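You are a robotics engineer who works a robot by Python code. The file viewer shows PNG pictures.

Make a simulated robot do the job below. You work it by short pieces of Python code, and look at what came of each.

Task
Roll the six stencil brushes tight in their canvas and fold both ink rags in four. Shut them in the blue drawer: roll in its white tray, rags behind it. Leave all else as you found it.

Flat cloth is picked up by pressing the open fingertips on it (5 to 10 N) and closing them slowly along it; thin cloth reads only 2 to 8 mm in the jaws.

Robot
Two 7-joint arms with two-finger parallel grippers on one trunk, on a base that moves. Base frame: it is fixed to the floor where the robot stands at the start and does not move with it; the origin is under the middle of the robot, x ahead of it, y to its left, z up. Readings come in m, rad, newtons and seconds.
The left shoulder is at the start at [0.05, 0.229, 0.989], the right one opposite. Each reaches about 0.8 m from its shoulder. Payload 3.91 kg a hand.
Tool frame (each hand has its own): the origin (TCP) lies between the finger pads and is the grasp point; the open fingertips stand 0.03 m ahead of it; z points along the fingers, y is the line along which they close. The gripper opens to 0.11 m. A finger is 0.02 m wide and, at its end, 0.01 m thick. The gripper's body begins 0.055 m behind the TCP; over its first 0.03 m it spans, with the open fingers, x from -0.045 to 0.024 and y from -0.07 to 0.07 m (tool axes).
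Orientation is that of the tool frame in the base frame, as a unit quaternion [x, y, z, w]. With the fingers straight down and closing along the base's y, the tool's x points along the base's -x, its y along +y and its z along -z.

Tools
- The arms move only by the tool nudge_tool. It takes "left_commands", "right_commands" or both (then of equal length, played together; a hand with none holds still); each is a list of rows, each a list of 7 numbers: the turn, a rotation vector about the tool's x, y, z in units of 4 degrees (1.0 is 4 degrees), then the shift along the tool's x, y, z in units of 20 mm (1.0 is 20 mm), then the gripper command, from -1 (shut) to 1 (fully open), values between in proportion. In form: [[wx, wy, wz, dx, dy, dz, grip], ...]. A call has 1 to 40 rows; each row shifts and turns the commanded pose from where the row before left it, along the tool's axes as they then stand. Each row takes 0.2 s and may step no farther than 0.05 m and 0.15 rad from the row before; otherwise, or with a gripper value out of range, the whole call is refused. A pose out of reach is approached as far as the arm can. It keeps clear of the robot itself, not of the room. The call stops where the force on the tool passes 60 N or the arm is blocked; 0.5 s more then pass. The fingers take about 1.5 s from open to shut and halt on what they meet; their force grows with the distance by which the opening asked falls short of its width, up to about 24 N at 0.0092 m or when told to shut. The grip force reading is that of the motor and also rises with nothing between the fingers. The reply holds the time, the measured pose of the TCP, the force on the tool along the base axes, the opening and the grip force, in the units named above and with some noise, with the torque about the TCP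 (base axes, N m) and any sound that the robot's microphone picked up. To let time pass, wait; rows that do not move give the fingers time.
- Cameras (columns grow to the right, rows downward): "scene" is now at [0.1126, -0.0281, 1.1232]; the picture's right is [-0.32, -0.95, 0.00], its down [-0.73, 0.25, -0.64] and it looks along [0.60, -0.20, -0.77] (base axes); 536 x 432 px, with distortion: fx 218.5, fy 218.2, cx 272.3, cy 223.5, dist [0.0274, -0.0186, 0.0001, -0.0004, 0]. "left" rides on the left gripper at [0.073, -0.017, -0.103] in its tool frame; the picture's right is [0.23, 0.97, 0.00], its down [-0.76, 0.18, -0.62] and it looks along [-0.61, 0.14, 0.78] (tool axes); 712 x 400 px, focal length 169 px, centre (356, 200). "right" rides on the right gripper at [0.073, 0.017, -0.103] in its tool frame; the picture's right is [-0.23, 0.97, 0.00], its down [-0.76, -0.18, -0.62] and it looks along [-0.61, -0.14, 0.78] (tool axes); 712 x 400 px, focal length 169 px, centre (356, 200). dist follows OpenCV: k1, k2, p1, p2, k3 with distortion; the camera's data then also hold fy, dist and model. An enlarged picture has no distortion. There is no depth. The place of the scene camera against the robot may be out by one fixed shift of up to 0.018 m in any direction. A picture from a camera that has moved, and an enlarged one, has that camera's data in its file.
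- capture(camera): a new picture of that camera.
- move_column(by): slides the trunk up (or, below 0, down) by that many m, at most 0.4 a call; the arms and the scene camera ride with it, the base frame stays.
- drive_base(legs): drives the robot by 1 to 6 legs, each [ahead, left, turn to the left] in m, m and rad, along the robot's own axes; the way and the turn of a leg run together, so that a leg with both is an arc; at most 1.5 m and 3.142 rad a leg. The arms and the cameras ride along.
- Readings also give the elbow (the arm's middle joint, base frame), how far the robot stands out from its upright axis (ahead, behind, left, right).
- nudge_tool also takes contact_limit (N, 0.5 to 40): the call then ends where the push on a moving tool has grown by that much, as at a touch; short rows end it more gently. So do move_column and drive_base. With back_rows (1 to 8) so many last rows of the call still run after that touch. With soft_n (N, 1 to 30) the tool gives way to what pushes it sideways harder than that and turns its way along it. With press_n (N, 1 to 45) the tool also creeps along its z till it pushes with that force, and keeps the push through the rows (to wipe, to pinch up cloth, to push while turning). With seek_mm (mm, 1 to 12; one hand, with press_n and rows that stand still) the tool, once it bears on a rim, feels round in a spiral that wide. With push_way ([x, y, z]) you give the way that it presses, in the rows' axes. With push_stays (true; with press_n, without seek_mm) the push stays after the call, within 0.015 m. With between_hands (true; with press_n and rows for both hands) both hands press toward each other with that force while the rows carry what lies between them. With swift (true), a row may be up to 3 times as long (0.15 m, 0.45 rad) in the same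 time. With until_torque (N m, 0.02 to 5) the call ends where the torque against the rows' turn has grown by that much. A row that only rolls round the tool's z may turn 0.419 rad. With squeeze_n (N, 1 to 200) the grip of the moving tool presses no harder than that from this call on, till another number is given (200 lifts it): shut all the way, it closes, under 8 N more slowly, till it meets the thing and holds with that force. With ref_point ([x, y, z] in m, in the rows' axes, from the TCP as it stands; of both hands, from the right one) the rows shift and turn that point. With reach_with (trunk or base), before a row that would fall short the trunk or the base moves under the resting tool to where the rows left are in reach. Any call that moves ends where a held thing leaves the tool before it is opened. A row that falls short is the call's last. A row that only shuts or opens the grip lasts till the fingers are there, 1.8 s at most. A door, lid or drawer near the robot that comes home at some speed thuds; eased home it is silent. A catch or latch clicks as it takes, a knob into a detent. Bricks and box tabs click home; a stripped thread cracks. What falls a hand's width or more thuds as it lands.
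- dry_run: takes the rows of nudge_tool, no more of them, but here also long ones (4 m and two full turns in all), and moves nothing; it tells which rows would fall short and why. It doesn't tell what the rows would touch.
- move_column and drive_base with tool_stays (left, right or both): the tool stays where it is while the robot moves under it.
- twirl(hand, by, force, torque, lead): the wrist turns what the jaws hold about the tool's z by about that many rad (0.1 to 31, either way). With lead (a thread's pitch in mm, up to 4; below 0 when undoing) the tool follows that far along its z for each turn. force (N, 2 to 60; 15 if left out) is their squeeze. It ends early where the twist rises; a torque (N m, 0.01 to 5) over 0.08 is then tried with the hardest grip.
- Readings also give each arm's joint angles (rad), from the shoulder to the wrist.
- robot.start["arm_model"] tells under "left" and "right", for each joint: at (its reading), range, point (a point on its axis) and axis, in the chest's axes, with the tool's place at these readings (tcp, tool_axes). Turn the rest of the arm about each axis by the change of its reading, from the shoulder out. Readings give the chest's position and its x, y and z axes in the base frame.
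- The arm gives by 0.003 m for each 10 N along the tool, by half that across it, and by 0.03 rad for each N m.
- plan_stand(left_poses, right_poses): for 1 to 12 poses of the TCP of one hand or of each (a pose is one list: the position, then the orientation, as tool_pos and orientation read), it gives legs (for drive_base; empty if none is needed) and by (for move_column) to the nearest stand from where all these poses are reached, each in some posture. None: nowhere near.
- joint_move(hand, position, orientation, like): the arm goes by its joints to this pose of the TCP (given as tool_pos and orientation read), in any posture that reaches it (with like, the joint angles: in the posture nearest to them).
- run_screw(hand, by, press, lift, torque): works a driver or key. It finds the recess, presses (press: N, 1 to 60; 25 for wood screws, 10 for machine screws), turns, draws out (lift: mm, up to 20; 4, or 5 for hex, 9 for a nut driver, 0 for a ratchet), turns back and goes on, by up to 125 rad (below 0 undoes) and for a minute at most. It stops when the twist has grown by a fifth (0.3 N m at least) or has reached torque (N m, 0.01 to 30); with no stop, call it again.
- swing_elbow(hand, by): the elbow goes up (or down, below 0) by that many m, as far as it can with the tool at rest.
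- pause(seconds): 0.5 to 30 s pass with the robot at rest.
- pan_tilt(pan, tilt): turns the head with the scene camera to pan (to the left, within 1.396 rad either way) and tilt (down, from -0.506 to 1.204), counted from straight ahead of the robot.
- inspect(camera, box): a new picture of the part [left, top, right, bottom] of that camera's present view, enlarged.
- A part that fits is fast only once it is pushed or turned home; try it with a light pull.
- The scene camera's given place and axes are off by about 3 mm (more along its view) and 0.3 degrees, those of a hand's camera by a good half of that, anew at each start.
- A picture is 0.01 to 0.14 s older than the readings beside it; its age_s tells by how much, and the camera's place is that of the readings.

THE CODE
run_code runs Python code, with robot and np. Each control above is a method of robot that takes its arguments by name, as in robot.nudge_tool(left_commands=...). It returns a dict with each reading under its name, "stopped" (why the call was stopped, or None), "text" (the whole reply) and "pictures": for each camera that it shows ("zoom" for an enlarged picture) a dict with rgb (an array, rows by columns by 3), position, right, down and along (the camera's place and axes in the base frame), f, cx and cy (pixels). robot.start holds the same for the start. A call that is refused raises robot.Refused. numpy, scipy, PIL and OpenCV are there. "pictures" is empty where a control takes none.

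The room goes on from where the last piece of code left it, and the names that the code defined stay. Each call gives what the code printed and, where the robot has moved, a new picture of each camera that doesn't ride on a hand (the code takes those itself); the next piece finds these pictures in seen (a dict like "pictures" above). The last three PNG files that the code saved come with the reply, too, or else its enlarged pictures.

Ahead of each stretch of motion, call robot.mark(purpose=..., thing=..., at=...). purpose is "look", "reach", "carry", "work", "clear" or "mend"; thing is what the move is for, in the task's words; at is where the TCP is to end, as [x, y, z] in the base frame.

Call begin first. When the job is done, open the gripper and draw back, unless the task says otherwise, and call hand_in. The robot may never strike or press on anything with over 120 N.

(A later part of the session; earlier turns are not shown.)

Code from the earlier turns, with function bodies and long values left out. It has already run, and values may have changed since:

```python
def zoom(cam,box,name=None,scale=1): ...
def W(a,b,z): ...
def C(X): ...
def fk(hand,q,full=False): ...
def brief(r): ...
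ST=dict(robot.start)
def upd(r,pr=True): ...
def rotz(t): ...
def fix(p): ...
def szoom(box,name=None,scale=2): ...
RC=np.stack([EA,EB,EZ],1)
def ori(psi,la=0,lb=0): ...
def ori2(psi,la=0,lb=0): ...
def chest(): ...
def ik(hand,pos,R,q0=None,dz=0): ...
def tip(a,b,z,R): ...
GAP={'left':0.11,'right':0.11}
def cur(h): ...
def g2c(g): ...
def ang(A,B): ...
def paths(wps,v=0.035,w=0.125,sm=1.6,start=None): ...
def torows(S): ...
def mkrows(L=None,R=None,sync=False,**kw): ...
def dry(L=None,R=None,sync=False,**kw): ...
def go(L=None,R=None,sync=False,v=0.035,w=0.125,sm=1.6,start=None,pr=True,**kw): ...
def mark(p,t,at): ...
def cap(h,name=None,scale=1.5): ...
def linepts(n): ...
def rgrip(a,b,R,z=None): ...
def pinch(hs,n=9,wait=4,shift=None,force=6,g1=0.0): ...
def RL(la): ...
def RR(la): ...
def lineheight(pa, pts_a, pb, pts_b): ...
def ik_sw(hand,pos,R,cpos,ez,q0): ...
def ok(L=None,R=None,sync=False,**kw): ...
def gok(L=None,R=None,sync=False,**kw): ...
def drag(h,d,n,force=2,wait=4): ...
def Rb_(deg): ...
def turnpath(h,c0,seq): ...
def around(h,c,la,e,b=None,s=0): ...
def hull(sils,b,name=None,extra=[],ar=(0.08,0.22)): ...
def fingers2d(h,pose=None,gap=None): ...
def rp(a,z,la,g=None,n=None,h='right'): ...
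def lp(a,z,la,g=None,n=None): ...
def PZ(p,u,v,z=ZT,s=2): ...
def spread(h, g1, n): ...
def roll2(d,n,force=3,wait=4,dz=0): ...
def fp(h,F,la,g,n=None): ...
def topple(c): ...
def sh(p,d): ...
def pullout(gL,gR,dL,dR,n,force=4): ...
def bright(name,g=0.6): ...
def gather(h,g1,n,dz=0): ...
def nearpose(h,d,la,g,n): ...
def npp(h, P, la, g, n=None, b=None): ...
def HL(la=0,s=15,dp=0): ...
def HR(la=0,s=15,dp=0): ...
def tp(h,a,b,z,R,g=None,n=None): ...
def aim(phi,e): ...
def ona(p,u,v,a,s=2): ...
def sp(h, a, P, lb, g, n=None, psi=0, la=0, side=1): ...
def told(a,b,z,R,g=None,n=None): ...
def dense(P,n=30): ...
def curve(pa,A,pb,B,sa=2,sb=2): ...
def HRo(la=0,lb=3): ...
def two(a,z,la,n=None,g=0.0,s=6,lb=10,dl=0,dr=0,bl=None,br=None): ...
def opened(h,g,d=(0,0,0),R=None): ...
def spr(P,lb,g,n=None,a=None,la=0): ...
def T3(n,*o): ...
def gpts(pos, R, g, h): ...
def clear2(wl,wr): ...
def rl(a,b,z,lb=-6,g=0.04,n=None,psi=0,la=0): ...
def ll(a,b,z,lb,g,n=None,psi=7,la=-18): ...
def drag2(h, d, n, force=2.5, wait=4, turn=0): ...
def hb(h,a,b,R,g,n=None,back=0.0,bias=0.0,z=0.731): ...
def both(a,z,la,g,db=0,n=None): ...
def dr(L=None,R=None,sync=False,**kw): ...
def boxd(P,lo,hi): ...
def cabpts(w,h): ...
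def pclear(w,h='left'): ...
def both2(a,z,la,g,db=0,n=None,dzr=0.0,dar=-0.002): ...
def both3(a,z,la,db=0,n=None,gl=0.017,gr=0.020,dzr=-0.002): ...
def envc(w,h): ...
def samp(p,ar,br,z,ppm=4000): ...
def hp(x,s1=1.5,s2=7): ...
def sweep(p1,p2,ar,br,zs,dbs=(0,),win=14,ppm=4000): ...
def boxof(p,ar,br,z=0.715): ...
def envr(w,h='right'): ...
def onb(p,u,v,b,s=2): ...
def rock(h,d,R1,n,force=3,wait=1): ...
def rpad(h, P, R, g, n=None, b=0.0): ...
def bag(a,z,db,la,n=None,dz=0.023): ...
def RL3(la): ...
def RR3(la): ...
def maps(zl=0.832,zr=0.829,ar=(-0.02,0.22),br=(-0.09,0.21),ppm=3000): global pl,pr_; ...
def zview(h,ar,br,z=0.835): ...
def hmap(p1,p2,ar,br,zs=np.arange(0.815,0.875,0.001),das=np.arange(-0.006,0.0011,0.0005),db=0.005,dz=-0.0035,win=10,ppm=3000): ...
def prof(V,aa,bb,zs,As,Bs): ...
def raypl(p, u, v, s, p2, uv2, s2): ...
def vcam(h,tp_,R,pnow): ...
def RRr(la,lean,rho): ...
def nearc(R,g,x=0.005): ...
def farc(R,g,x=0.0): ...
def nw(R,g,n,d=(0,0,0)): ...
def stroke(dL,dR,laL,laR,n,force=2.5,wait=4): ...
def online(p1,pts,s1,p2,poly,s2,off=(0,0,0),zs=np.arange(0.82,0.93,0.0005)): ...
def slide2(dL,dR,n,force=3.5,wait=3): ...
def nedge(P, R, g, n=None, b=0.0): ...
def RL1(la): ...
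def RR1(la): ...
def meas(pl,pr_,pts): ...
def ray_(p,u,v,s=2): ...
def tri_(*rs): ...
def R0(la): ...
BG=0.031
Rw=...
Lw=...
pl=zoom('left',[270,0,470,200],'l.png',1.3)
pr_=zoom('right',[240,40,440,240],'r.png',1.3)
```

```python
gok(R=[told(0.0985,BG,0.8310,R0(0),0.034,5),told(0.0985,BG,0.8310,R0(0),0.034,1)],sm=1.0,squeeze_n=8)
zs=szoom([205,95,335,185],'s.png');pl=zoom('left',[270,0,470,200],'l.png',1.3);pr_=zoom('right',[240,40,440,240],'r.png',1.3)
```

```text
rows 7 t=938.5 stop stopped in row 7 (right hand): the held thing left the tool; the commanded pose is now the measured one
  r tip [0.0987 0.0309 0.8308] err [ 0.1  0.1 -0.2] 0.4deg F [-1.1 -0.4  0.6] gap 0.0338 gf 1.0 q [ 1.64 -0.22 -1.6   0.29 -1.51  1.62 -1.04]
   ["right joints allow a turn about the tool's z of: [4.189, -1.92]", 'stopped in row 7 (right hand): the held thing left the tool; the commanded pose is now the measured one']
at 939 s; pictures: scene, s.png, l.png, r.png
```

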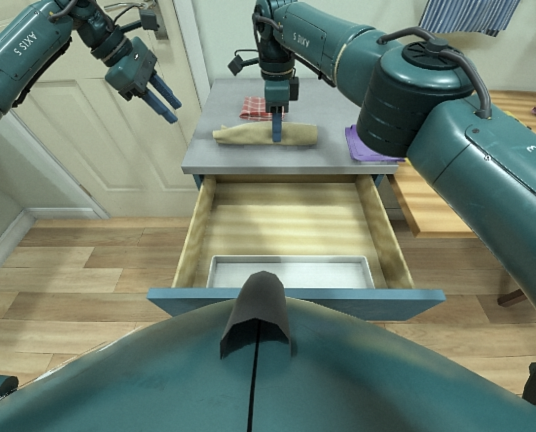

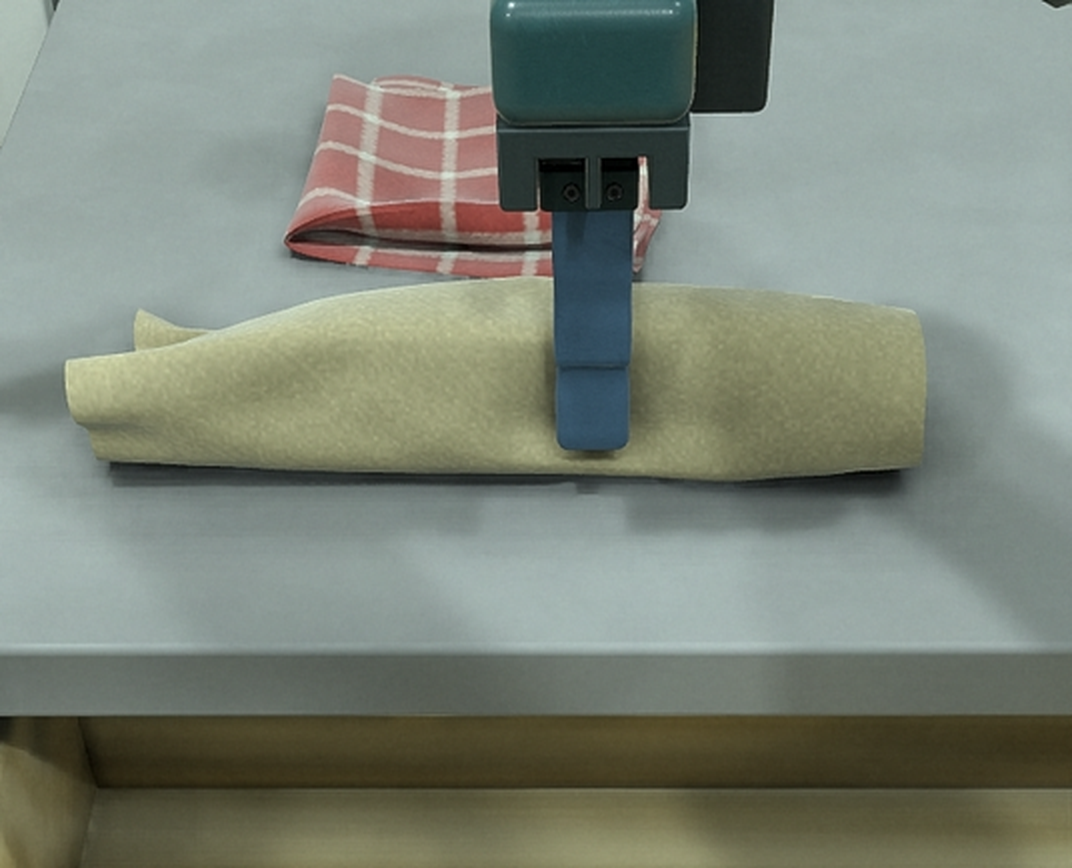

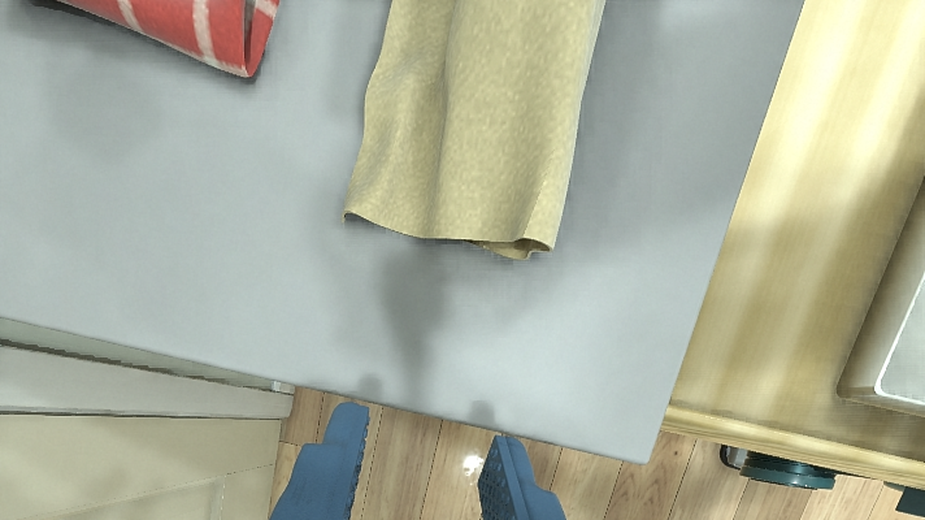

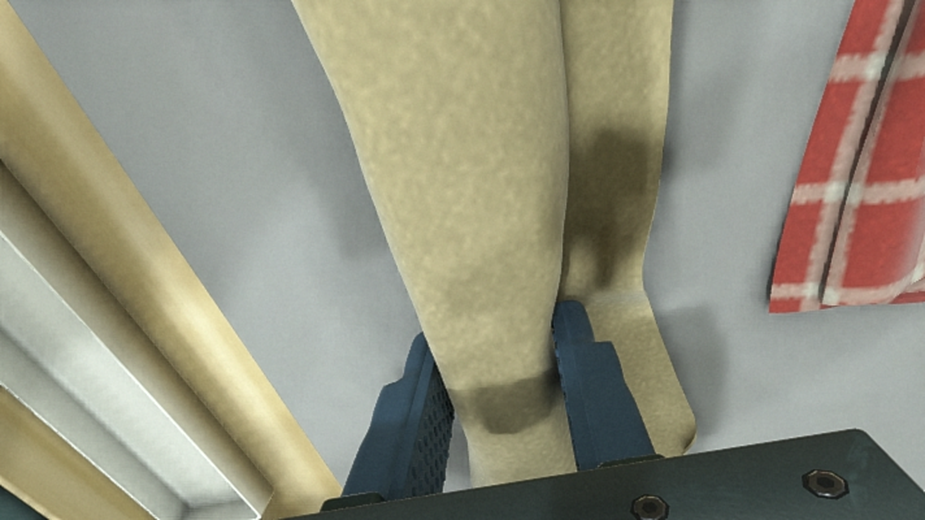

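```python
GAP['right']=0.034
gok(R=[told(0.0985,BG,0.8312,R0(0),0.0300,2),told(0.0985,BG,0.8312,R0(0),0.0300,3)],sm=0.5,squeeze_n=6)
zs=szoom([205,95,335,185],'s.png');pr_=zoom('right',[240,0,440,240],'r.png',1.3)
for uv in [(560,277),(400,287),(800,295)]:
    print([PZ(zs,*uv,z).round(3).tolist() for z in (0.865,0.87,0.875,0.88)])
```

```text
rows 6 t=940.3 stop stopped in row 6 (right hand): the held thing left the tool; the commanded pose is now the measured one
  r tip [0.0982 0.0308 0.8312] err [-0.3 -0.2  0. ] 0.1deg F [-1.  -0.4  1. ] gap 0.0294 gf 4.2 q [ 1.64 -0.22 -1.6   0.3  -1.51  1.63 -1.05]
   ["right joints allow a turn about the tool's z of: [4.189, -1.92]", 'stopped in row 6 (right hand): the held thing left the tool; the commanded pose is now the measured one']
[[0.113, 0.036, 0.865], [0.104, 0.036, 0.87], [0.094, 0.036, 0.875], [0.085, 0.036, 0.88]]
[[0.107, 0.082, 0.865], [0.098, 0.082, 0.87], [0.089, 0.081, 0.875], [0.08, 0.08, 0.88]]
[[0.103, -0.033, 0.865], [0.094, -0.032, 0.87], [0.085, -0.031, 0.875], [0.076, -0.03, 0.88]]
at 940 s; pictures: scene, s.png, r.png
```

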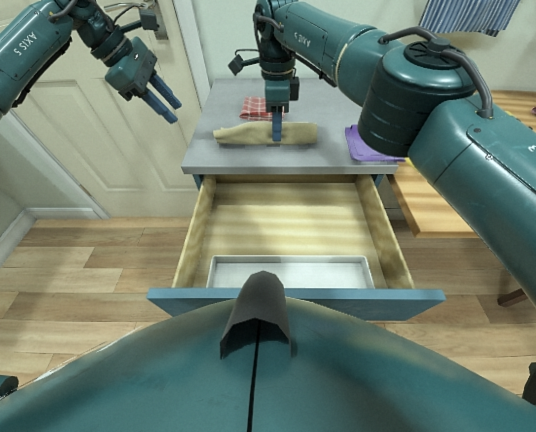

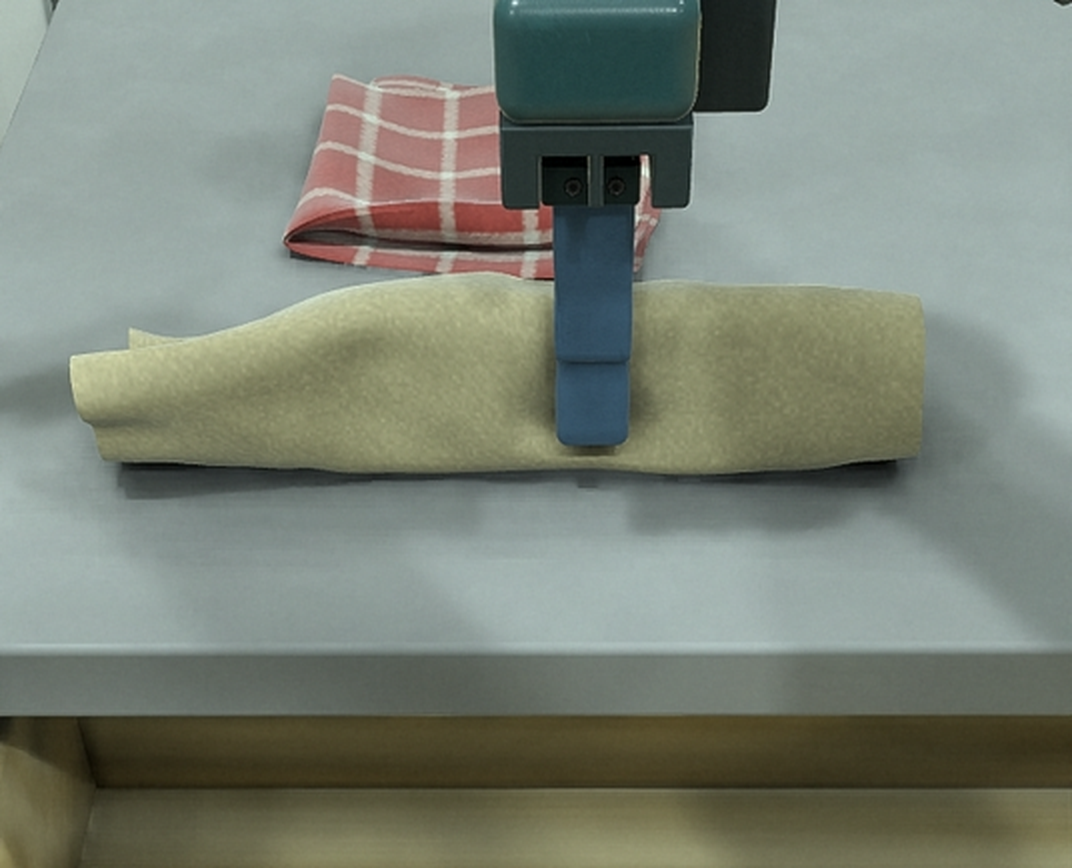

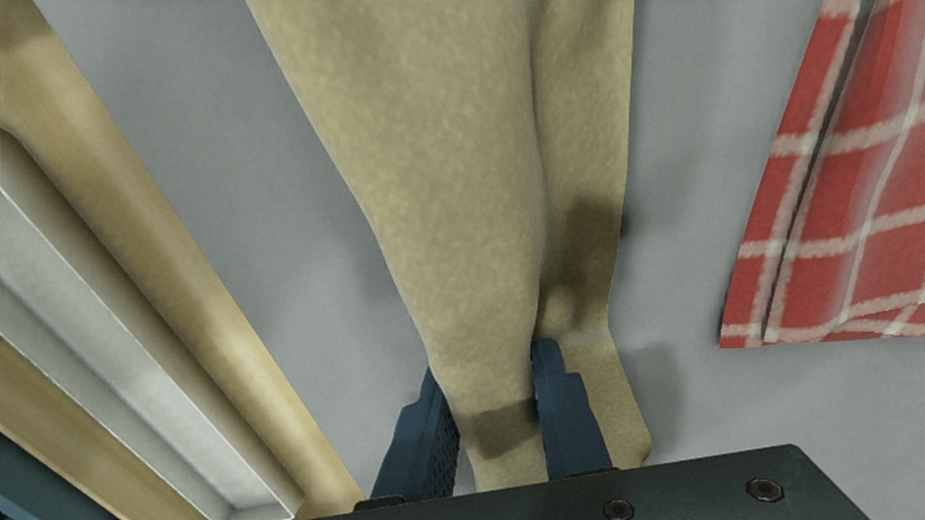

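```python
GAP['right']=0.030
mark('carry','brush roll',tip(-0.231,-0.035,0.698,R0(22)))
r=gok(R=[told(0.0982,BG,0.8315,R0(0),0.0265,2),told(0.097,BG,0.838,R0(0),0.0265,3),told(0.090,BG-0.002,0.856,R0(1),0.0265,4),told(0.072,BG-0.006,0.872,R0(3),0.0265,4)],sm=1.0,squeeze_n=5)
zs=szoom([205,80,335,185],'s.png');pl=cap('left','l.png',1.5);pr_=zoom('right',[240,0,440,240],'r.png',1.3)
```

```text
rows 14 t=942.4 stop stopped in row 9 (right hand): the held thing left the tool; the commanded pose is now the measured one
  r tip [0.0922 0.0301 0.8498] err [ 18.9   5.2 -22.2] 2.5deg F [-1.  -0.3  0.1] gap 0.0260 gf 1.1 q [ 1.68 -0.18 -1.59  0.37 -1.5   1.66 -1.01]
   ["right joints allow a turn about the tool's z of: [4.014, -1.92]", 'stopped in row 9 (right hand): the held thing left the tool; the commanded pose is now the measured one']
at 943 s; pictures: scene, s.png, l.png, r.png
```

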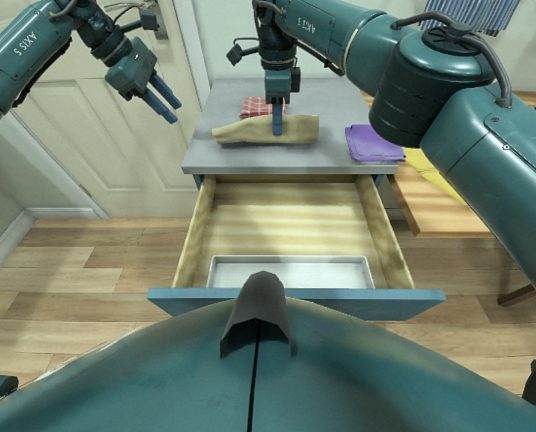

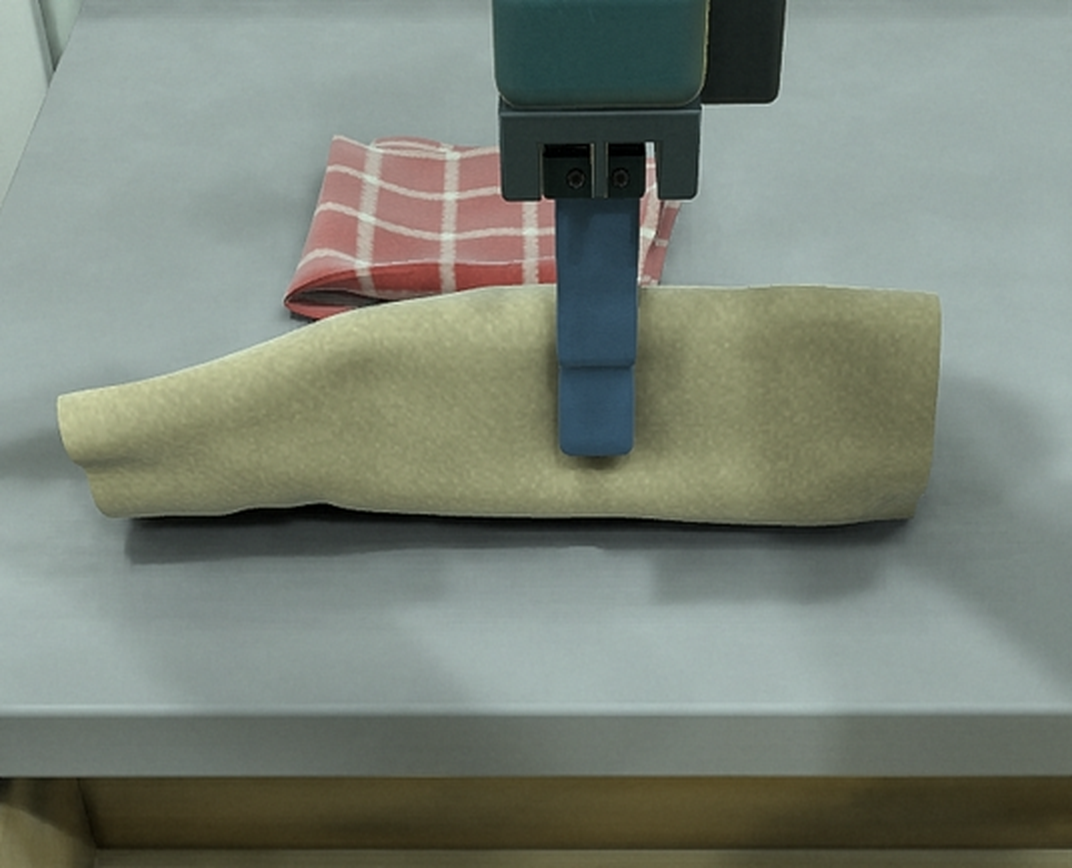

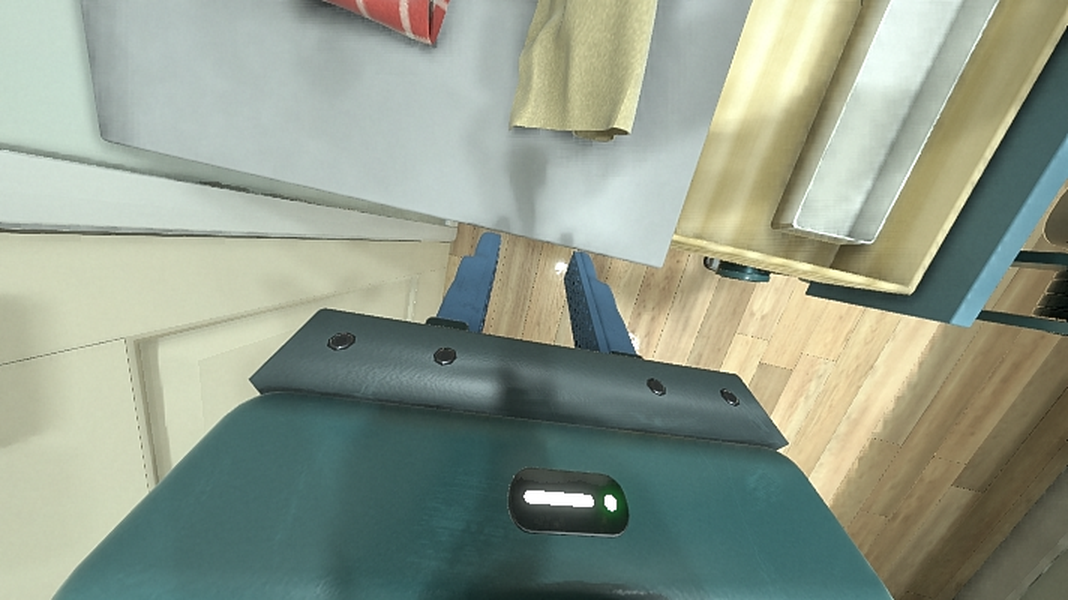

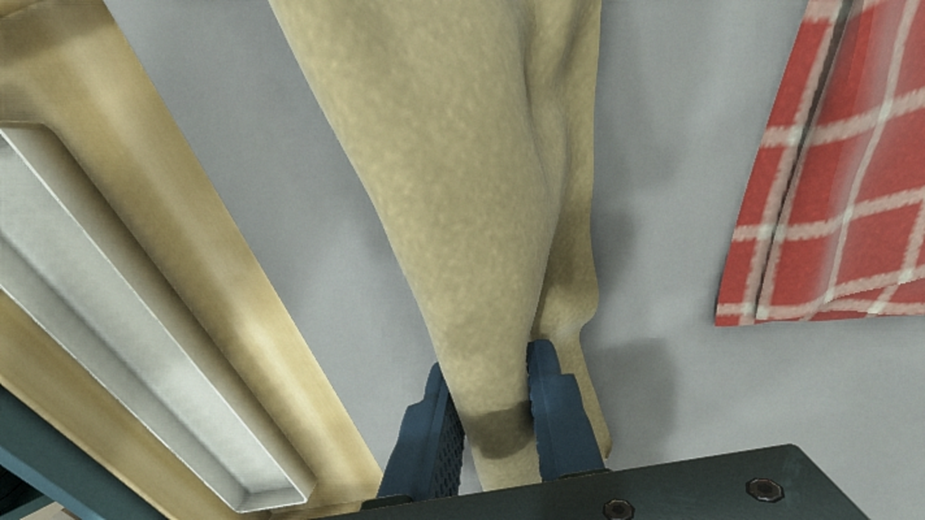

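```python
GAP['right']=0.0265
r=upd(robot.nudge_tool(right_commands=[[0,0,0,0,0,0,float(g2c(0.0225))]]*4,squeeze_n=3),False);GAP['right']=0.0225
print(r['stopped'],ST['right_finger_gap'],ST['right_gripper_force'],RC.T@np.array(ST['right_wrist_force']),[l for l in r['text'].split('\n') if 'torque' in l or 'mean' in l])
zs=szoom([205,80,335,185],'s.png');pr_=zoom('right',[240,0,440,240],'r.png',1.3)
```

```text
None 0.0256 1.6 [-1.0487 -0.3468  0.6   ] ['left_mean force: [-0.18, -0.72, 0.13]', 'left_torque: [0.09, 0.0, 0.02]', 'right_mean force: [-1.04, 0.18, 0.62]', 'right_torque: [-0.01, -0.13, 0.0]']
at 949 s; pictures: scene, s.png, r.png
```

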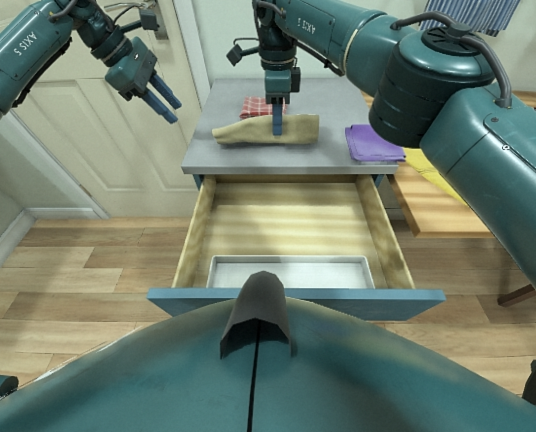

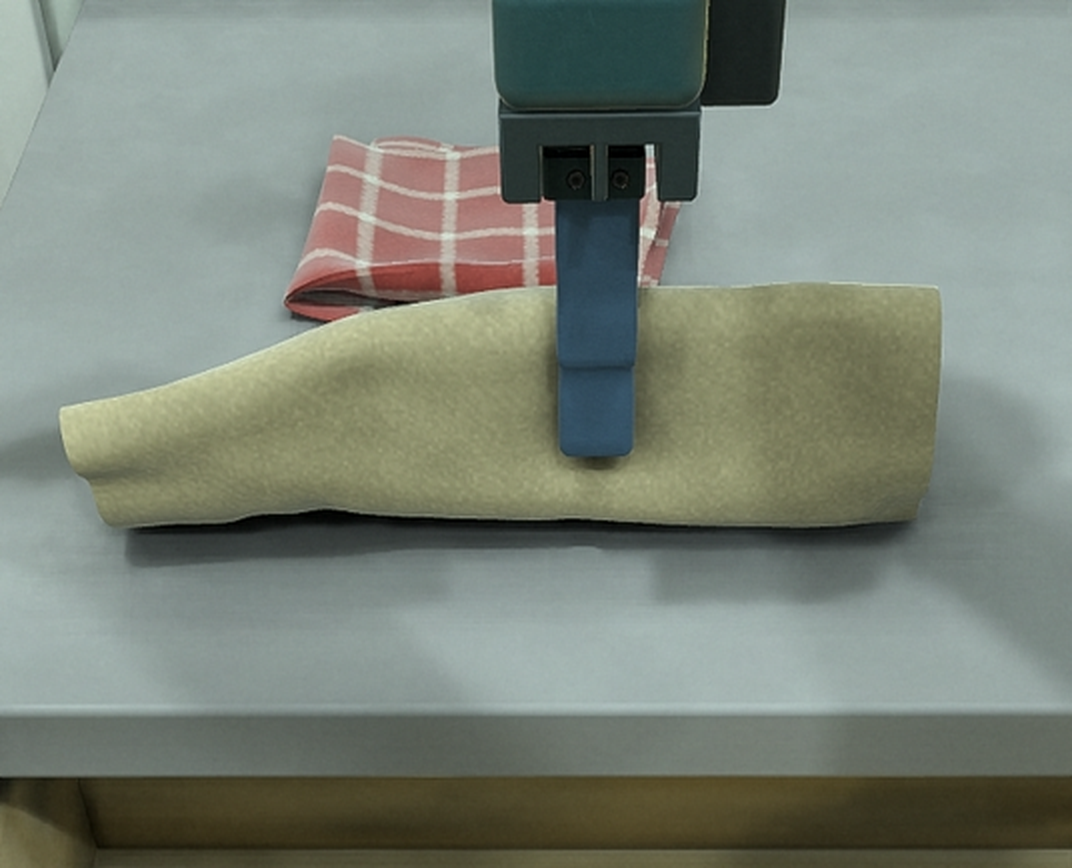

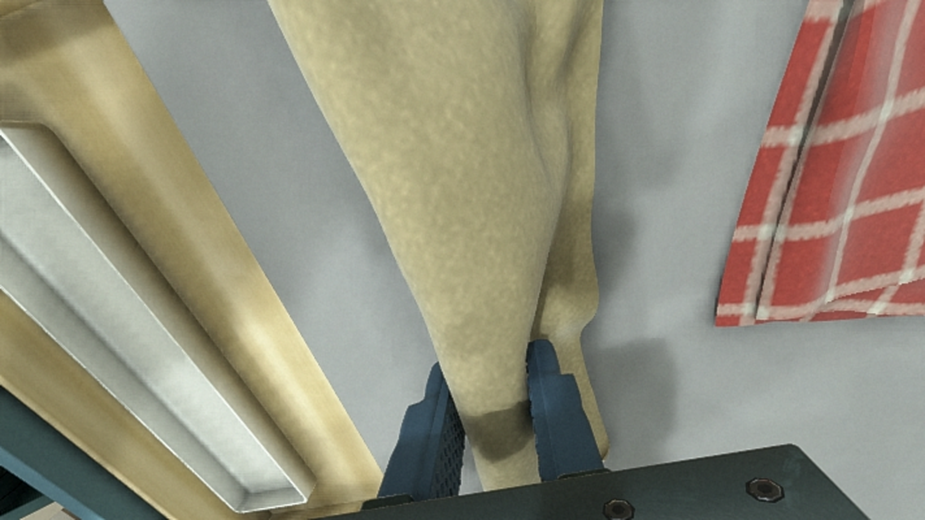

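```python
print(C(zs['position']))
def onA(p,u,v,a,s=2):
    o,d=ray_(p,u,v,s);t=(a-o[0])/d[0];return (o+t*d).round(4)
for nm,uv in [('bottom',(590,520)),('bottom',(330,510)),('bottom',(800,526)),('tipedge',(595,457)),('top',(520,288)),('top',(660,286)),('top',(800,283)),('top',(370,308)),('shadow',(500,548))]:
    print(nm,[onA(zs,*uv,a).tolist() for a in (0.072,0.082,0.09,0.098)])
z2=szoom([255,105,330,155],'z.png');bright('z.png',0.7)
zr=zoom('right',[300,100,420,220],'r.png',1.5);zl=zoom('left',[320,0,460,110],'l.png',1.5)
```

```text
[-0.4004  0.0364  1.1407]
bottom [[0.072, 0.027, 0.8322], [0.082, 0.0268, 0.8256], [0.09, 0.0266, 0.8204], [0.098, 0.0265, 0.8152]]
bottom [[0.072, 0.1029, 0.8354], [0.082, 0.1043, 0.8289], [0.09, 0.1054, 0.8237], [0.098, 0.1066, 0.8186]]
bottom [[0.072, -0.0347, 0.8303], [0.082, -0.0362, 0.8237], [0.09, -0.0375, 0.8184], [0.098, -0.0387, 0.8132]]
tipedge [[0.072, 0.0259, 0.8523], [0.082, 0.0257, 0.8462], [0.09, 0.0255, 0.8413], [0.098, 0.0253, 0.8364]]
top [[0.072, 0.0465, 0.9005], [0.082, 0.0467, 0.8954], [0.09, 0.0468, 0.8914], [0.098, 0.047, 0.8873]]
top [[0.072, 0.0097, 0.9011], [0.082, 0.0091, 0.896], [0.09, 0.0087, 0.892], [0.098, 0.0082, 0.8879]]
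top [[0.072, -0.027, 0.9019], [0.082, -0.0283, 0.8969], [0.09, -0.0294, 0.8928], [0.098, -0.0304, 0.8888]]
top [[0.072, 0.0863, 0.8952], [0.082, 0.0874, 0.89], [0.09, 0.0882, 0.8858], [0.098, 0.0891, 0.8816]]
shadow [[0.072, 0.0536, 0.8228], [0.082, 0.054, 0.8161], [0.09, 0.0543, 0.8107], [0.098, 0.0546, 0.8053]]
at 949 s; pictures: z.png, r.png, l.png
```

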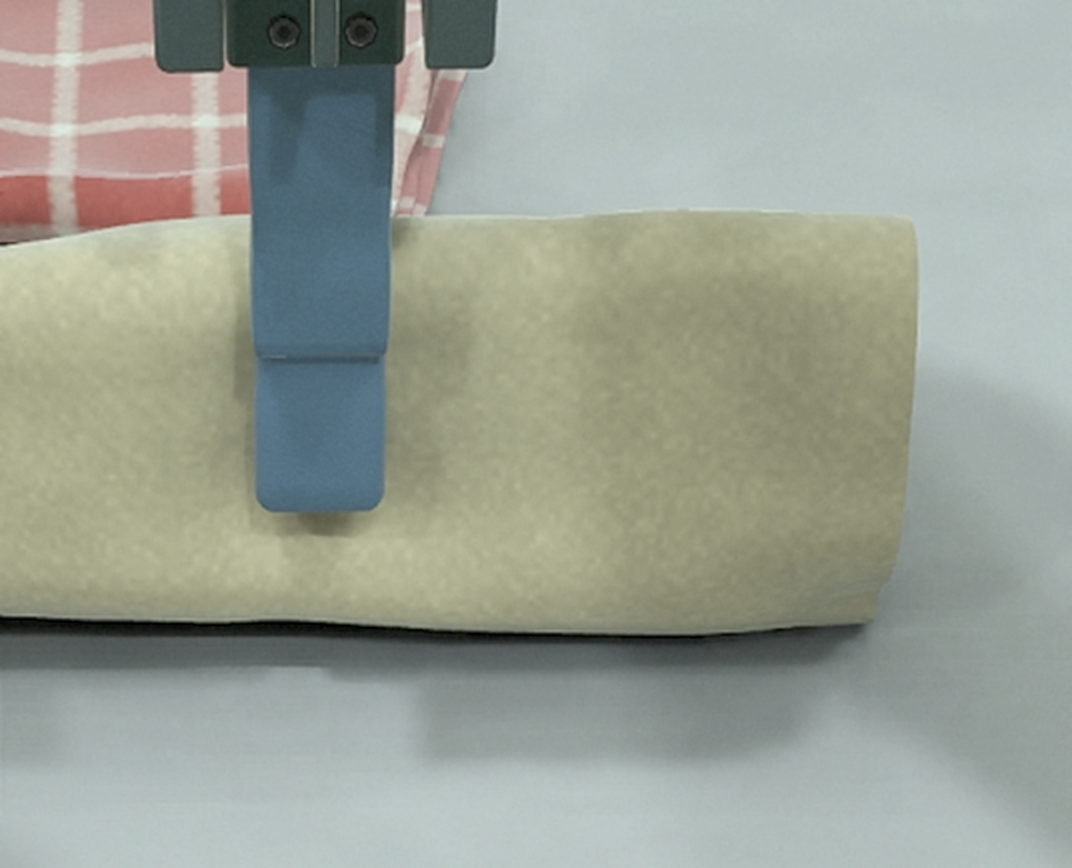

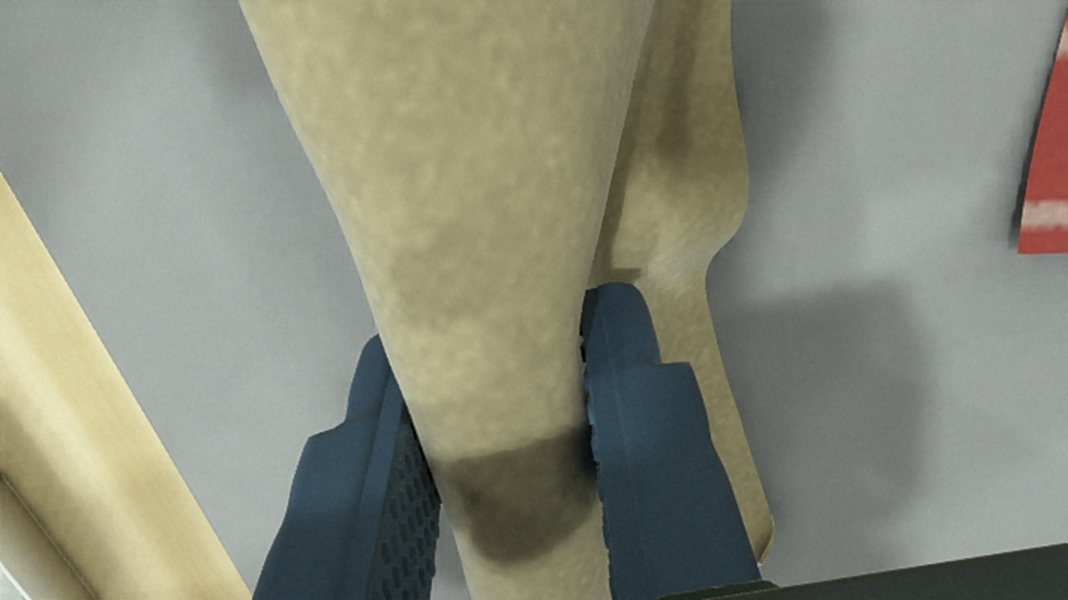

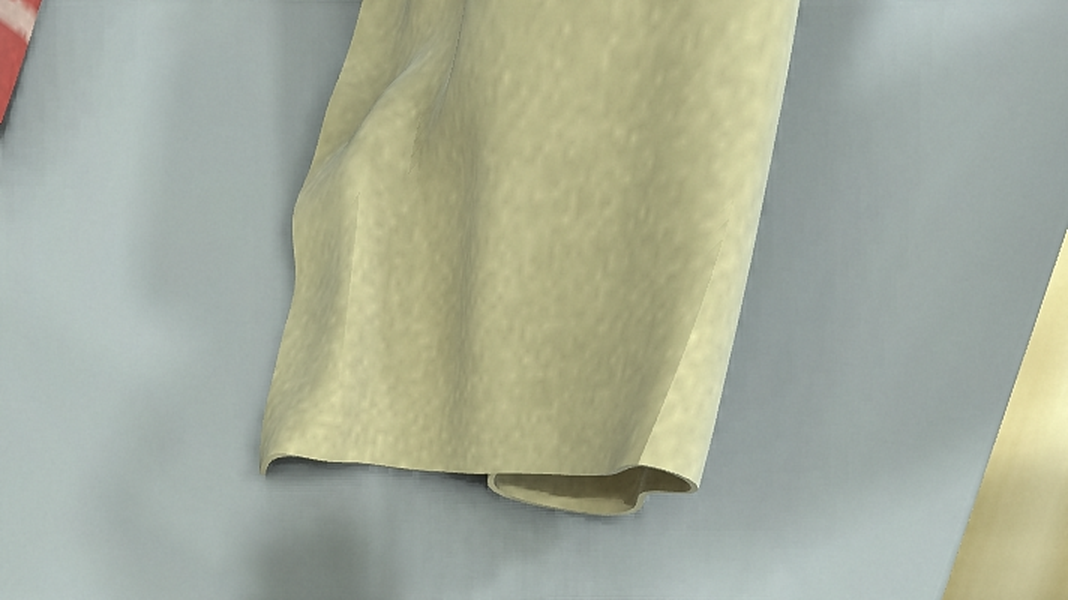

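```python
r=robot.capture(camera='right');print([k for k in r if k not in('pictures',)]);print(r['text'][:1500])
```

```text
['stopped', 'text', 'taken']
taken
at 949 s; pictures: none, as the robot has not moved
```

```python
r=upd(robot.pause(seconds=0.5),False)
print([l for l in r['text'].split('\n') if l.startswith('right') or l.startswith('time')])
zs=szoom([205,80,335,185],'s.png')
```

```text
['time_s: 949.2', 'right_tool_pos: [0.5381, -0.1644, 0.8793]', 'right_orientation: [0.836, 0.549, -0.003, -0.003]', 'right_wrist_force: [-1.1, 0.2, 0.6]', 'right_mean force: [-1.04, 0.19, 0.63]', 'right_torque: [-0.02, -0.12, 0.01]', 'right_finger_gap: 0.0256', 'right_gripper_force: 1.3', 'right_joint angles: [1.674, -0.185, -1.587, 0.374, -1.497, 1.662, -1.009]', 'right_elbow: [0.2411, -0.191, 1.043]']
at 949 s; pictures: scene, s.png
```

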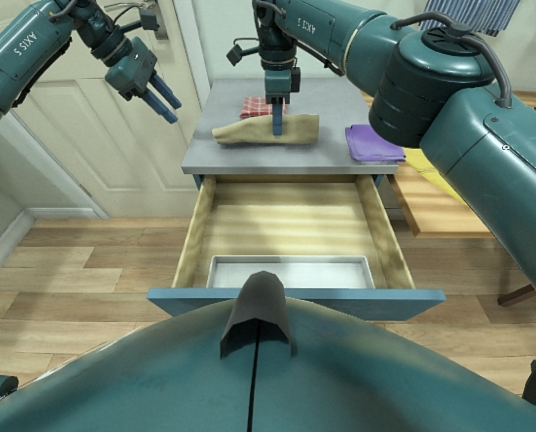

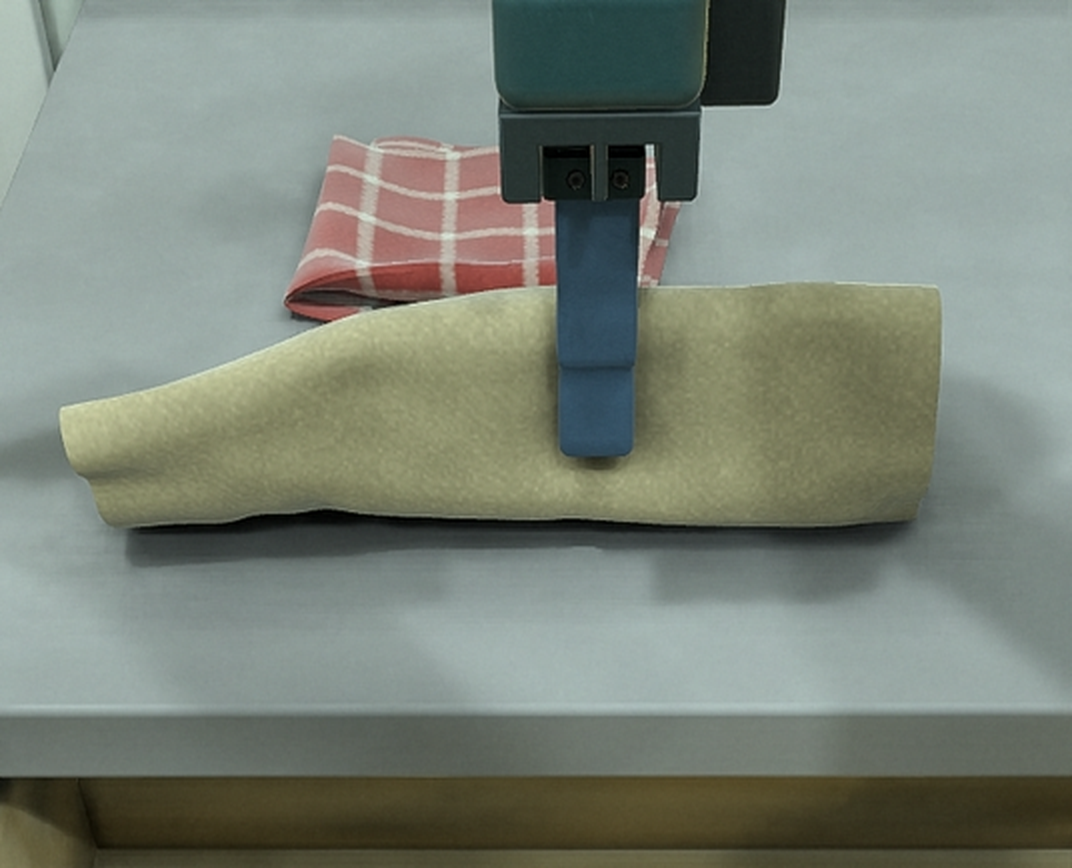

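```python
GAP['right']=0.026
mark('mend','brush roll',tip(0.078,BG,0.845,R0(0)))
r=gok(R=[rpad('right',(0.104,0.846),R0(0),0.030,2,BG),rpad('right',(0.104,0.844),R0(0),0.048,4,BG),rpad('right',(0.108,0.844),R0(0),0.068,4,BG)],sm=1.0,squeeze_n=5)
zs=szoom([205,95,335,185],'s.png');pl=zoom('left',[300,0,480,130],'l.png',1.3);pr_=zoom('right',[240,40,440,240],'r.png',1.3)
```

```text
rows 11 t=951.9 stop None
  r tip [0.074  0.0312 0.8447] err [-0.   0.1  0.7] 0.3deg F [-0.9 -0.4  0.8] gap 0.0683 gf 0.1 q [ 1.67 -0.04 -1.58  0.69 -1.49  1.64 -0.83]
   ["right joints allow a turn about the tool's z of: [3.84, -2.094]"]
at 952 s; pictures: scene, s.png, l.png, r.png
```

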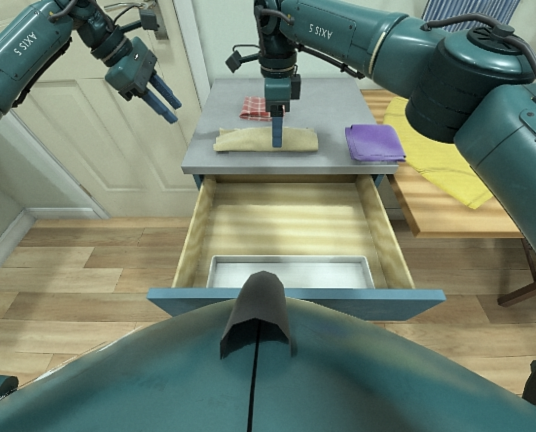

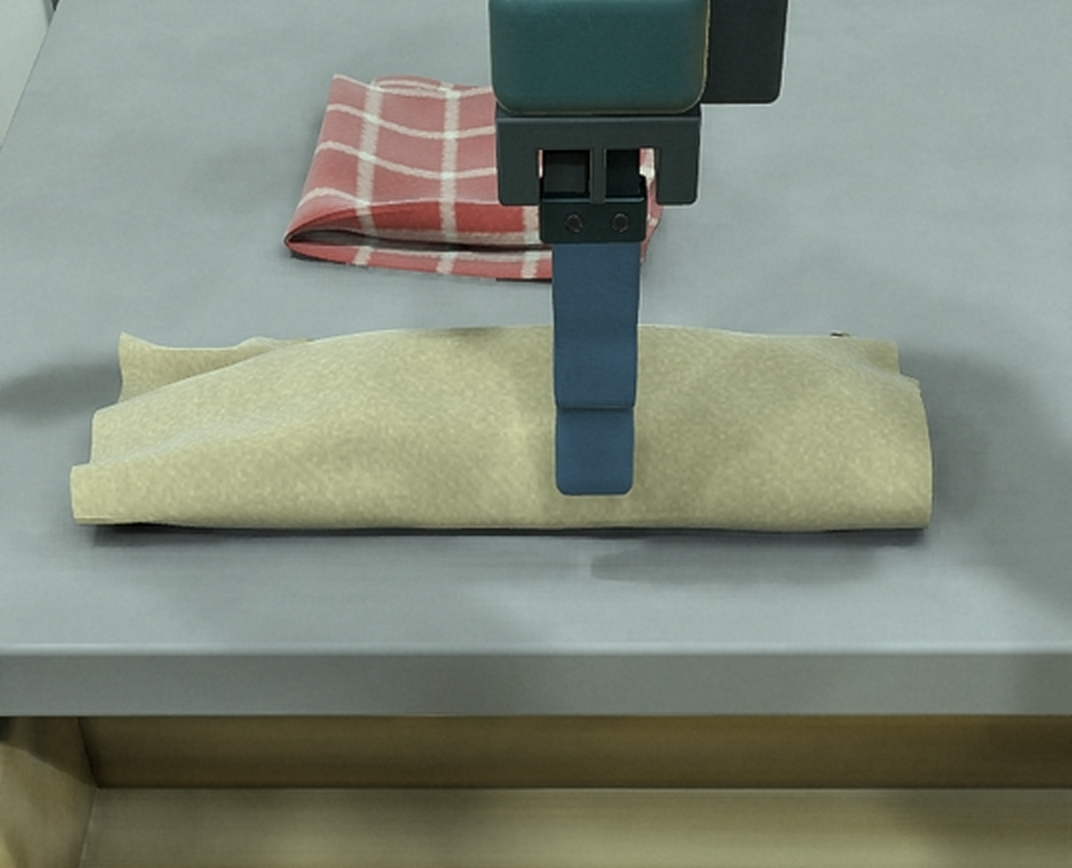

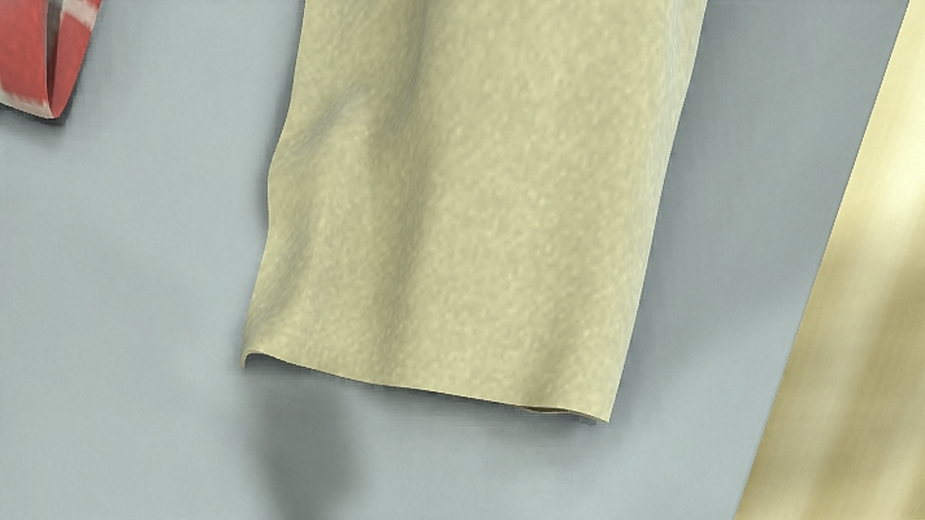

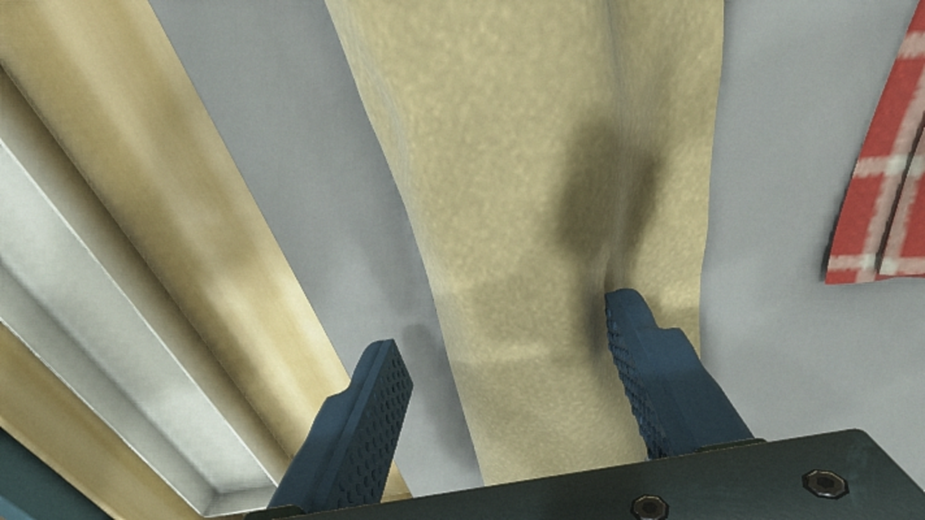

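```python
meas(pl,pr_,[('r front',pr_,(445,340)),('r front',pr_,(385,160)),('r rear',pr_,(608,250)),('r rear',pr_,(620,120)),('r hem',pr_,(706,250)),('r hem',pr_,(720,60))])
for uv in [(560,325),(400,330),(800,337)]:
    print([PZ(zs,*uv,z).round(3).tolist() for z in (0.85,0.855,0.86,0.865)])
print([PZ(zs,*uv,0.826).round(3).tolist() for uv in [(330,527),(550,528),(800,530)]])
p1=szoom([250,118,300,160],'z.png');p2=zoom('right',[290,60,430,200],'r.png',1.5)
try:
    out=hmap(p1,p2,(0.045,0.115),(0.04,0.085))
    print(out[0],out[1]);prof(out[2],out[3],out[4],out[5],np.arange(0.05,0.111,0.005),[0.048,0.06,0.075])
except Exception as e: print(e)
```

```text
r front [[0.0487, 0.0282, 0.825], [0.0522, 0.0346, 0.838]]
r front [[0.05, 0.091, 0.825], [0.0534, 0.0921, 0.838]]
r rear [[0.1138, 0.0485, 0.825], [0.1118, 0.0532, 0.838]]
r rear [[0.1203, 0.085, 0.825], [0.1178, 0.0866, 0.838]]
r hem [[0.1464, 0.0408, 0.825], [0.1417, 0.0462, 0.838]]
r hem [[0.1476, 0.0924, 0.825], [0.1428, 0.0934, 0.838]]
[[0.113, 0.036, 0.85], [0.105, 0.036, 0.855], [0.096, 0.036, 0.86], [0.087, 0.036, 0.865]]
[[0.111, 0.084, 0.85], [0.102, 0.083, 0.855], [0.093, 0.082, 0.86], [0.084, 0.081, 0.865]]
[[0.107, -0.035, 0.85], [0.098, -0.034, 0.855], [0.089, -0.033, 0.86], [0.081, -0.032, 0.865]]
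[[0.048, 0.102, 0.826], [0.047, 0.039, 0.826], [0.046, -0.033, 0.826]]
0.60061353 -0.0055
a\b       0.048     0.060     0.075
0.050  0.821(7)  0.821(5)  0.821(8) 
0.055  0.821(8)  0.821(7)  0.821(8) 
0.060  0.821(7)  0.821(7)  0.821(8) 
0.065  0.839(4)  0.875(6)  0.821(4) 
0.070  0.844(6)  0.875(7)  0.870(3) 
0.075  0.843(6)  0.875(5)  0.840(2) 
0.080  0.848(6)  0.829(2)  0.856(3) 
0.085  0.850(5)  0.849(2)  0.856(3) 
0.090  0.821(5)  0.852(4)  0.835(2) 
0.095  0.827(4)  0.852(5)  0.871(3) 
0.100  0.868(6)  0.853(6)  0.851(5) 
0.105  0.868(4)  0.852(5)  0.850(5) 
0.110  0.874(5)  0.851(5)  0.850(4)
at 952 s; pictures: z.png, r.png
```

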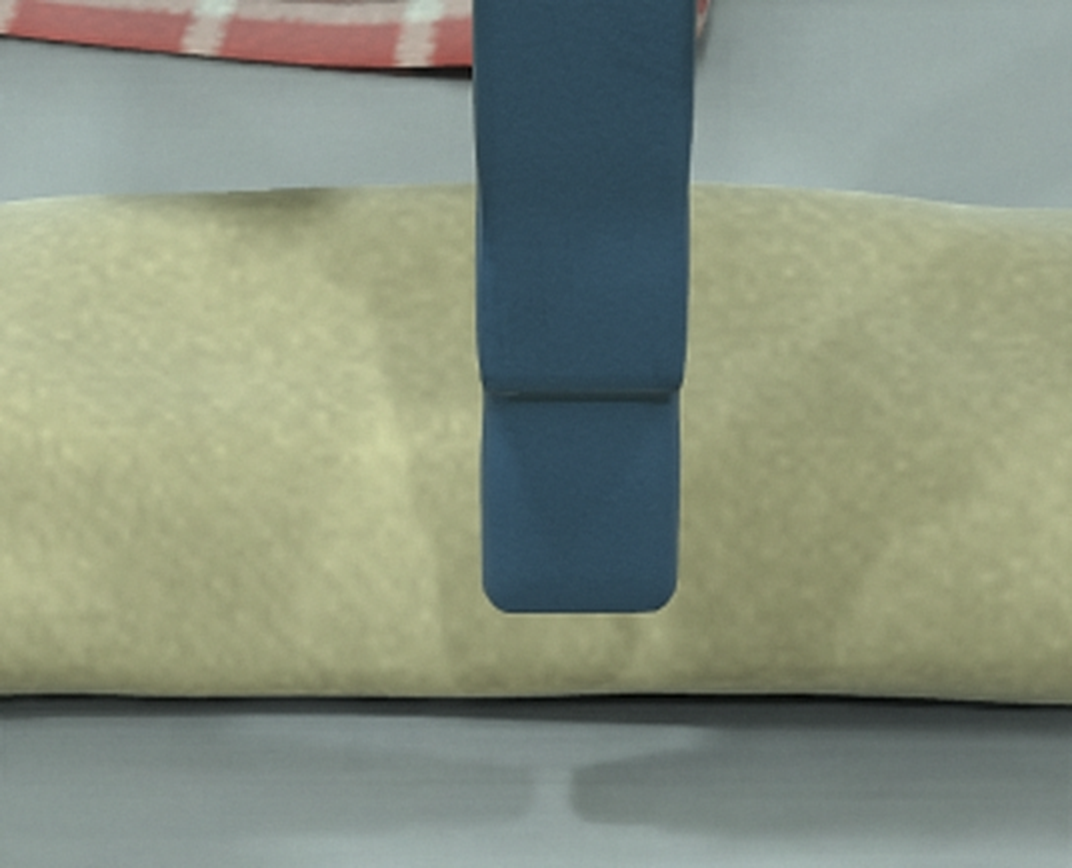

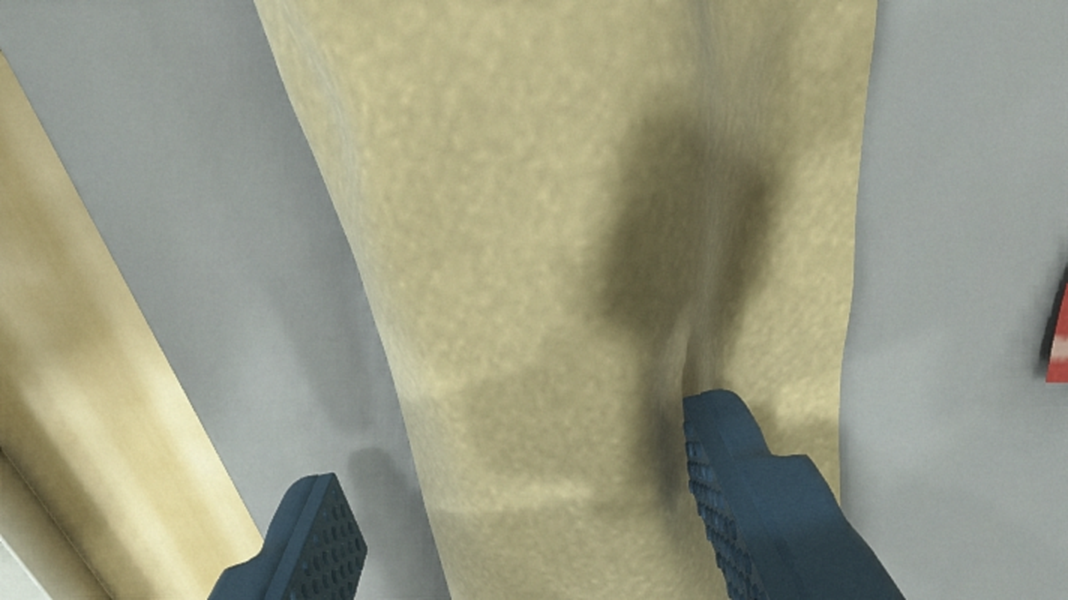

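```python
mark('mend','brush roll: stroke the canvas snug and grip it anew',tip(0.081,BG,0.821,R0(0)))
r=gok(R=[rpad('right',(0.112,0.838),R0(0),0.068,2,BG),rpad('right',(0.1155,0.830),R0(0),0.070,2,BG),rpad('right',(0.1160,0.8208),R0(0),0.070,3,BG)],sm=1.0,contact_limit=3)
zs=szoom([205,95,335,185],'s.png');pl=zoom('left',[300,0,480,130],'l.png',1.3);pr_=zoom('right',[240,40,440,240],'r.png',1.3)
```

```text
rows 8 t=953.8 stop None
  r tip [0.0807 0.0311 0.8208] err [-0.3  0.3 -0. ] 0.3deg F [-1.1 -0.5  0.9] gap 0.0683 gf 0.1 q [ 1.63 -0.08 -1.6   0.62 -1.51  1.6  -0.87]
   ["right joints allow a turn about the tool's z of: [3.84, -2.094]"]
at 954 s; pictures: scene, s.png, l.png, r.png
```

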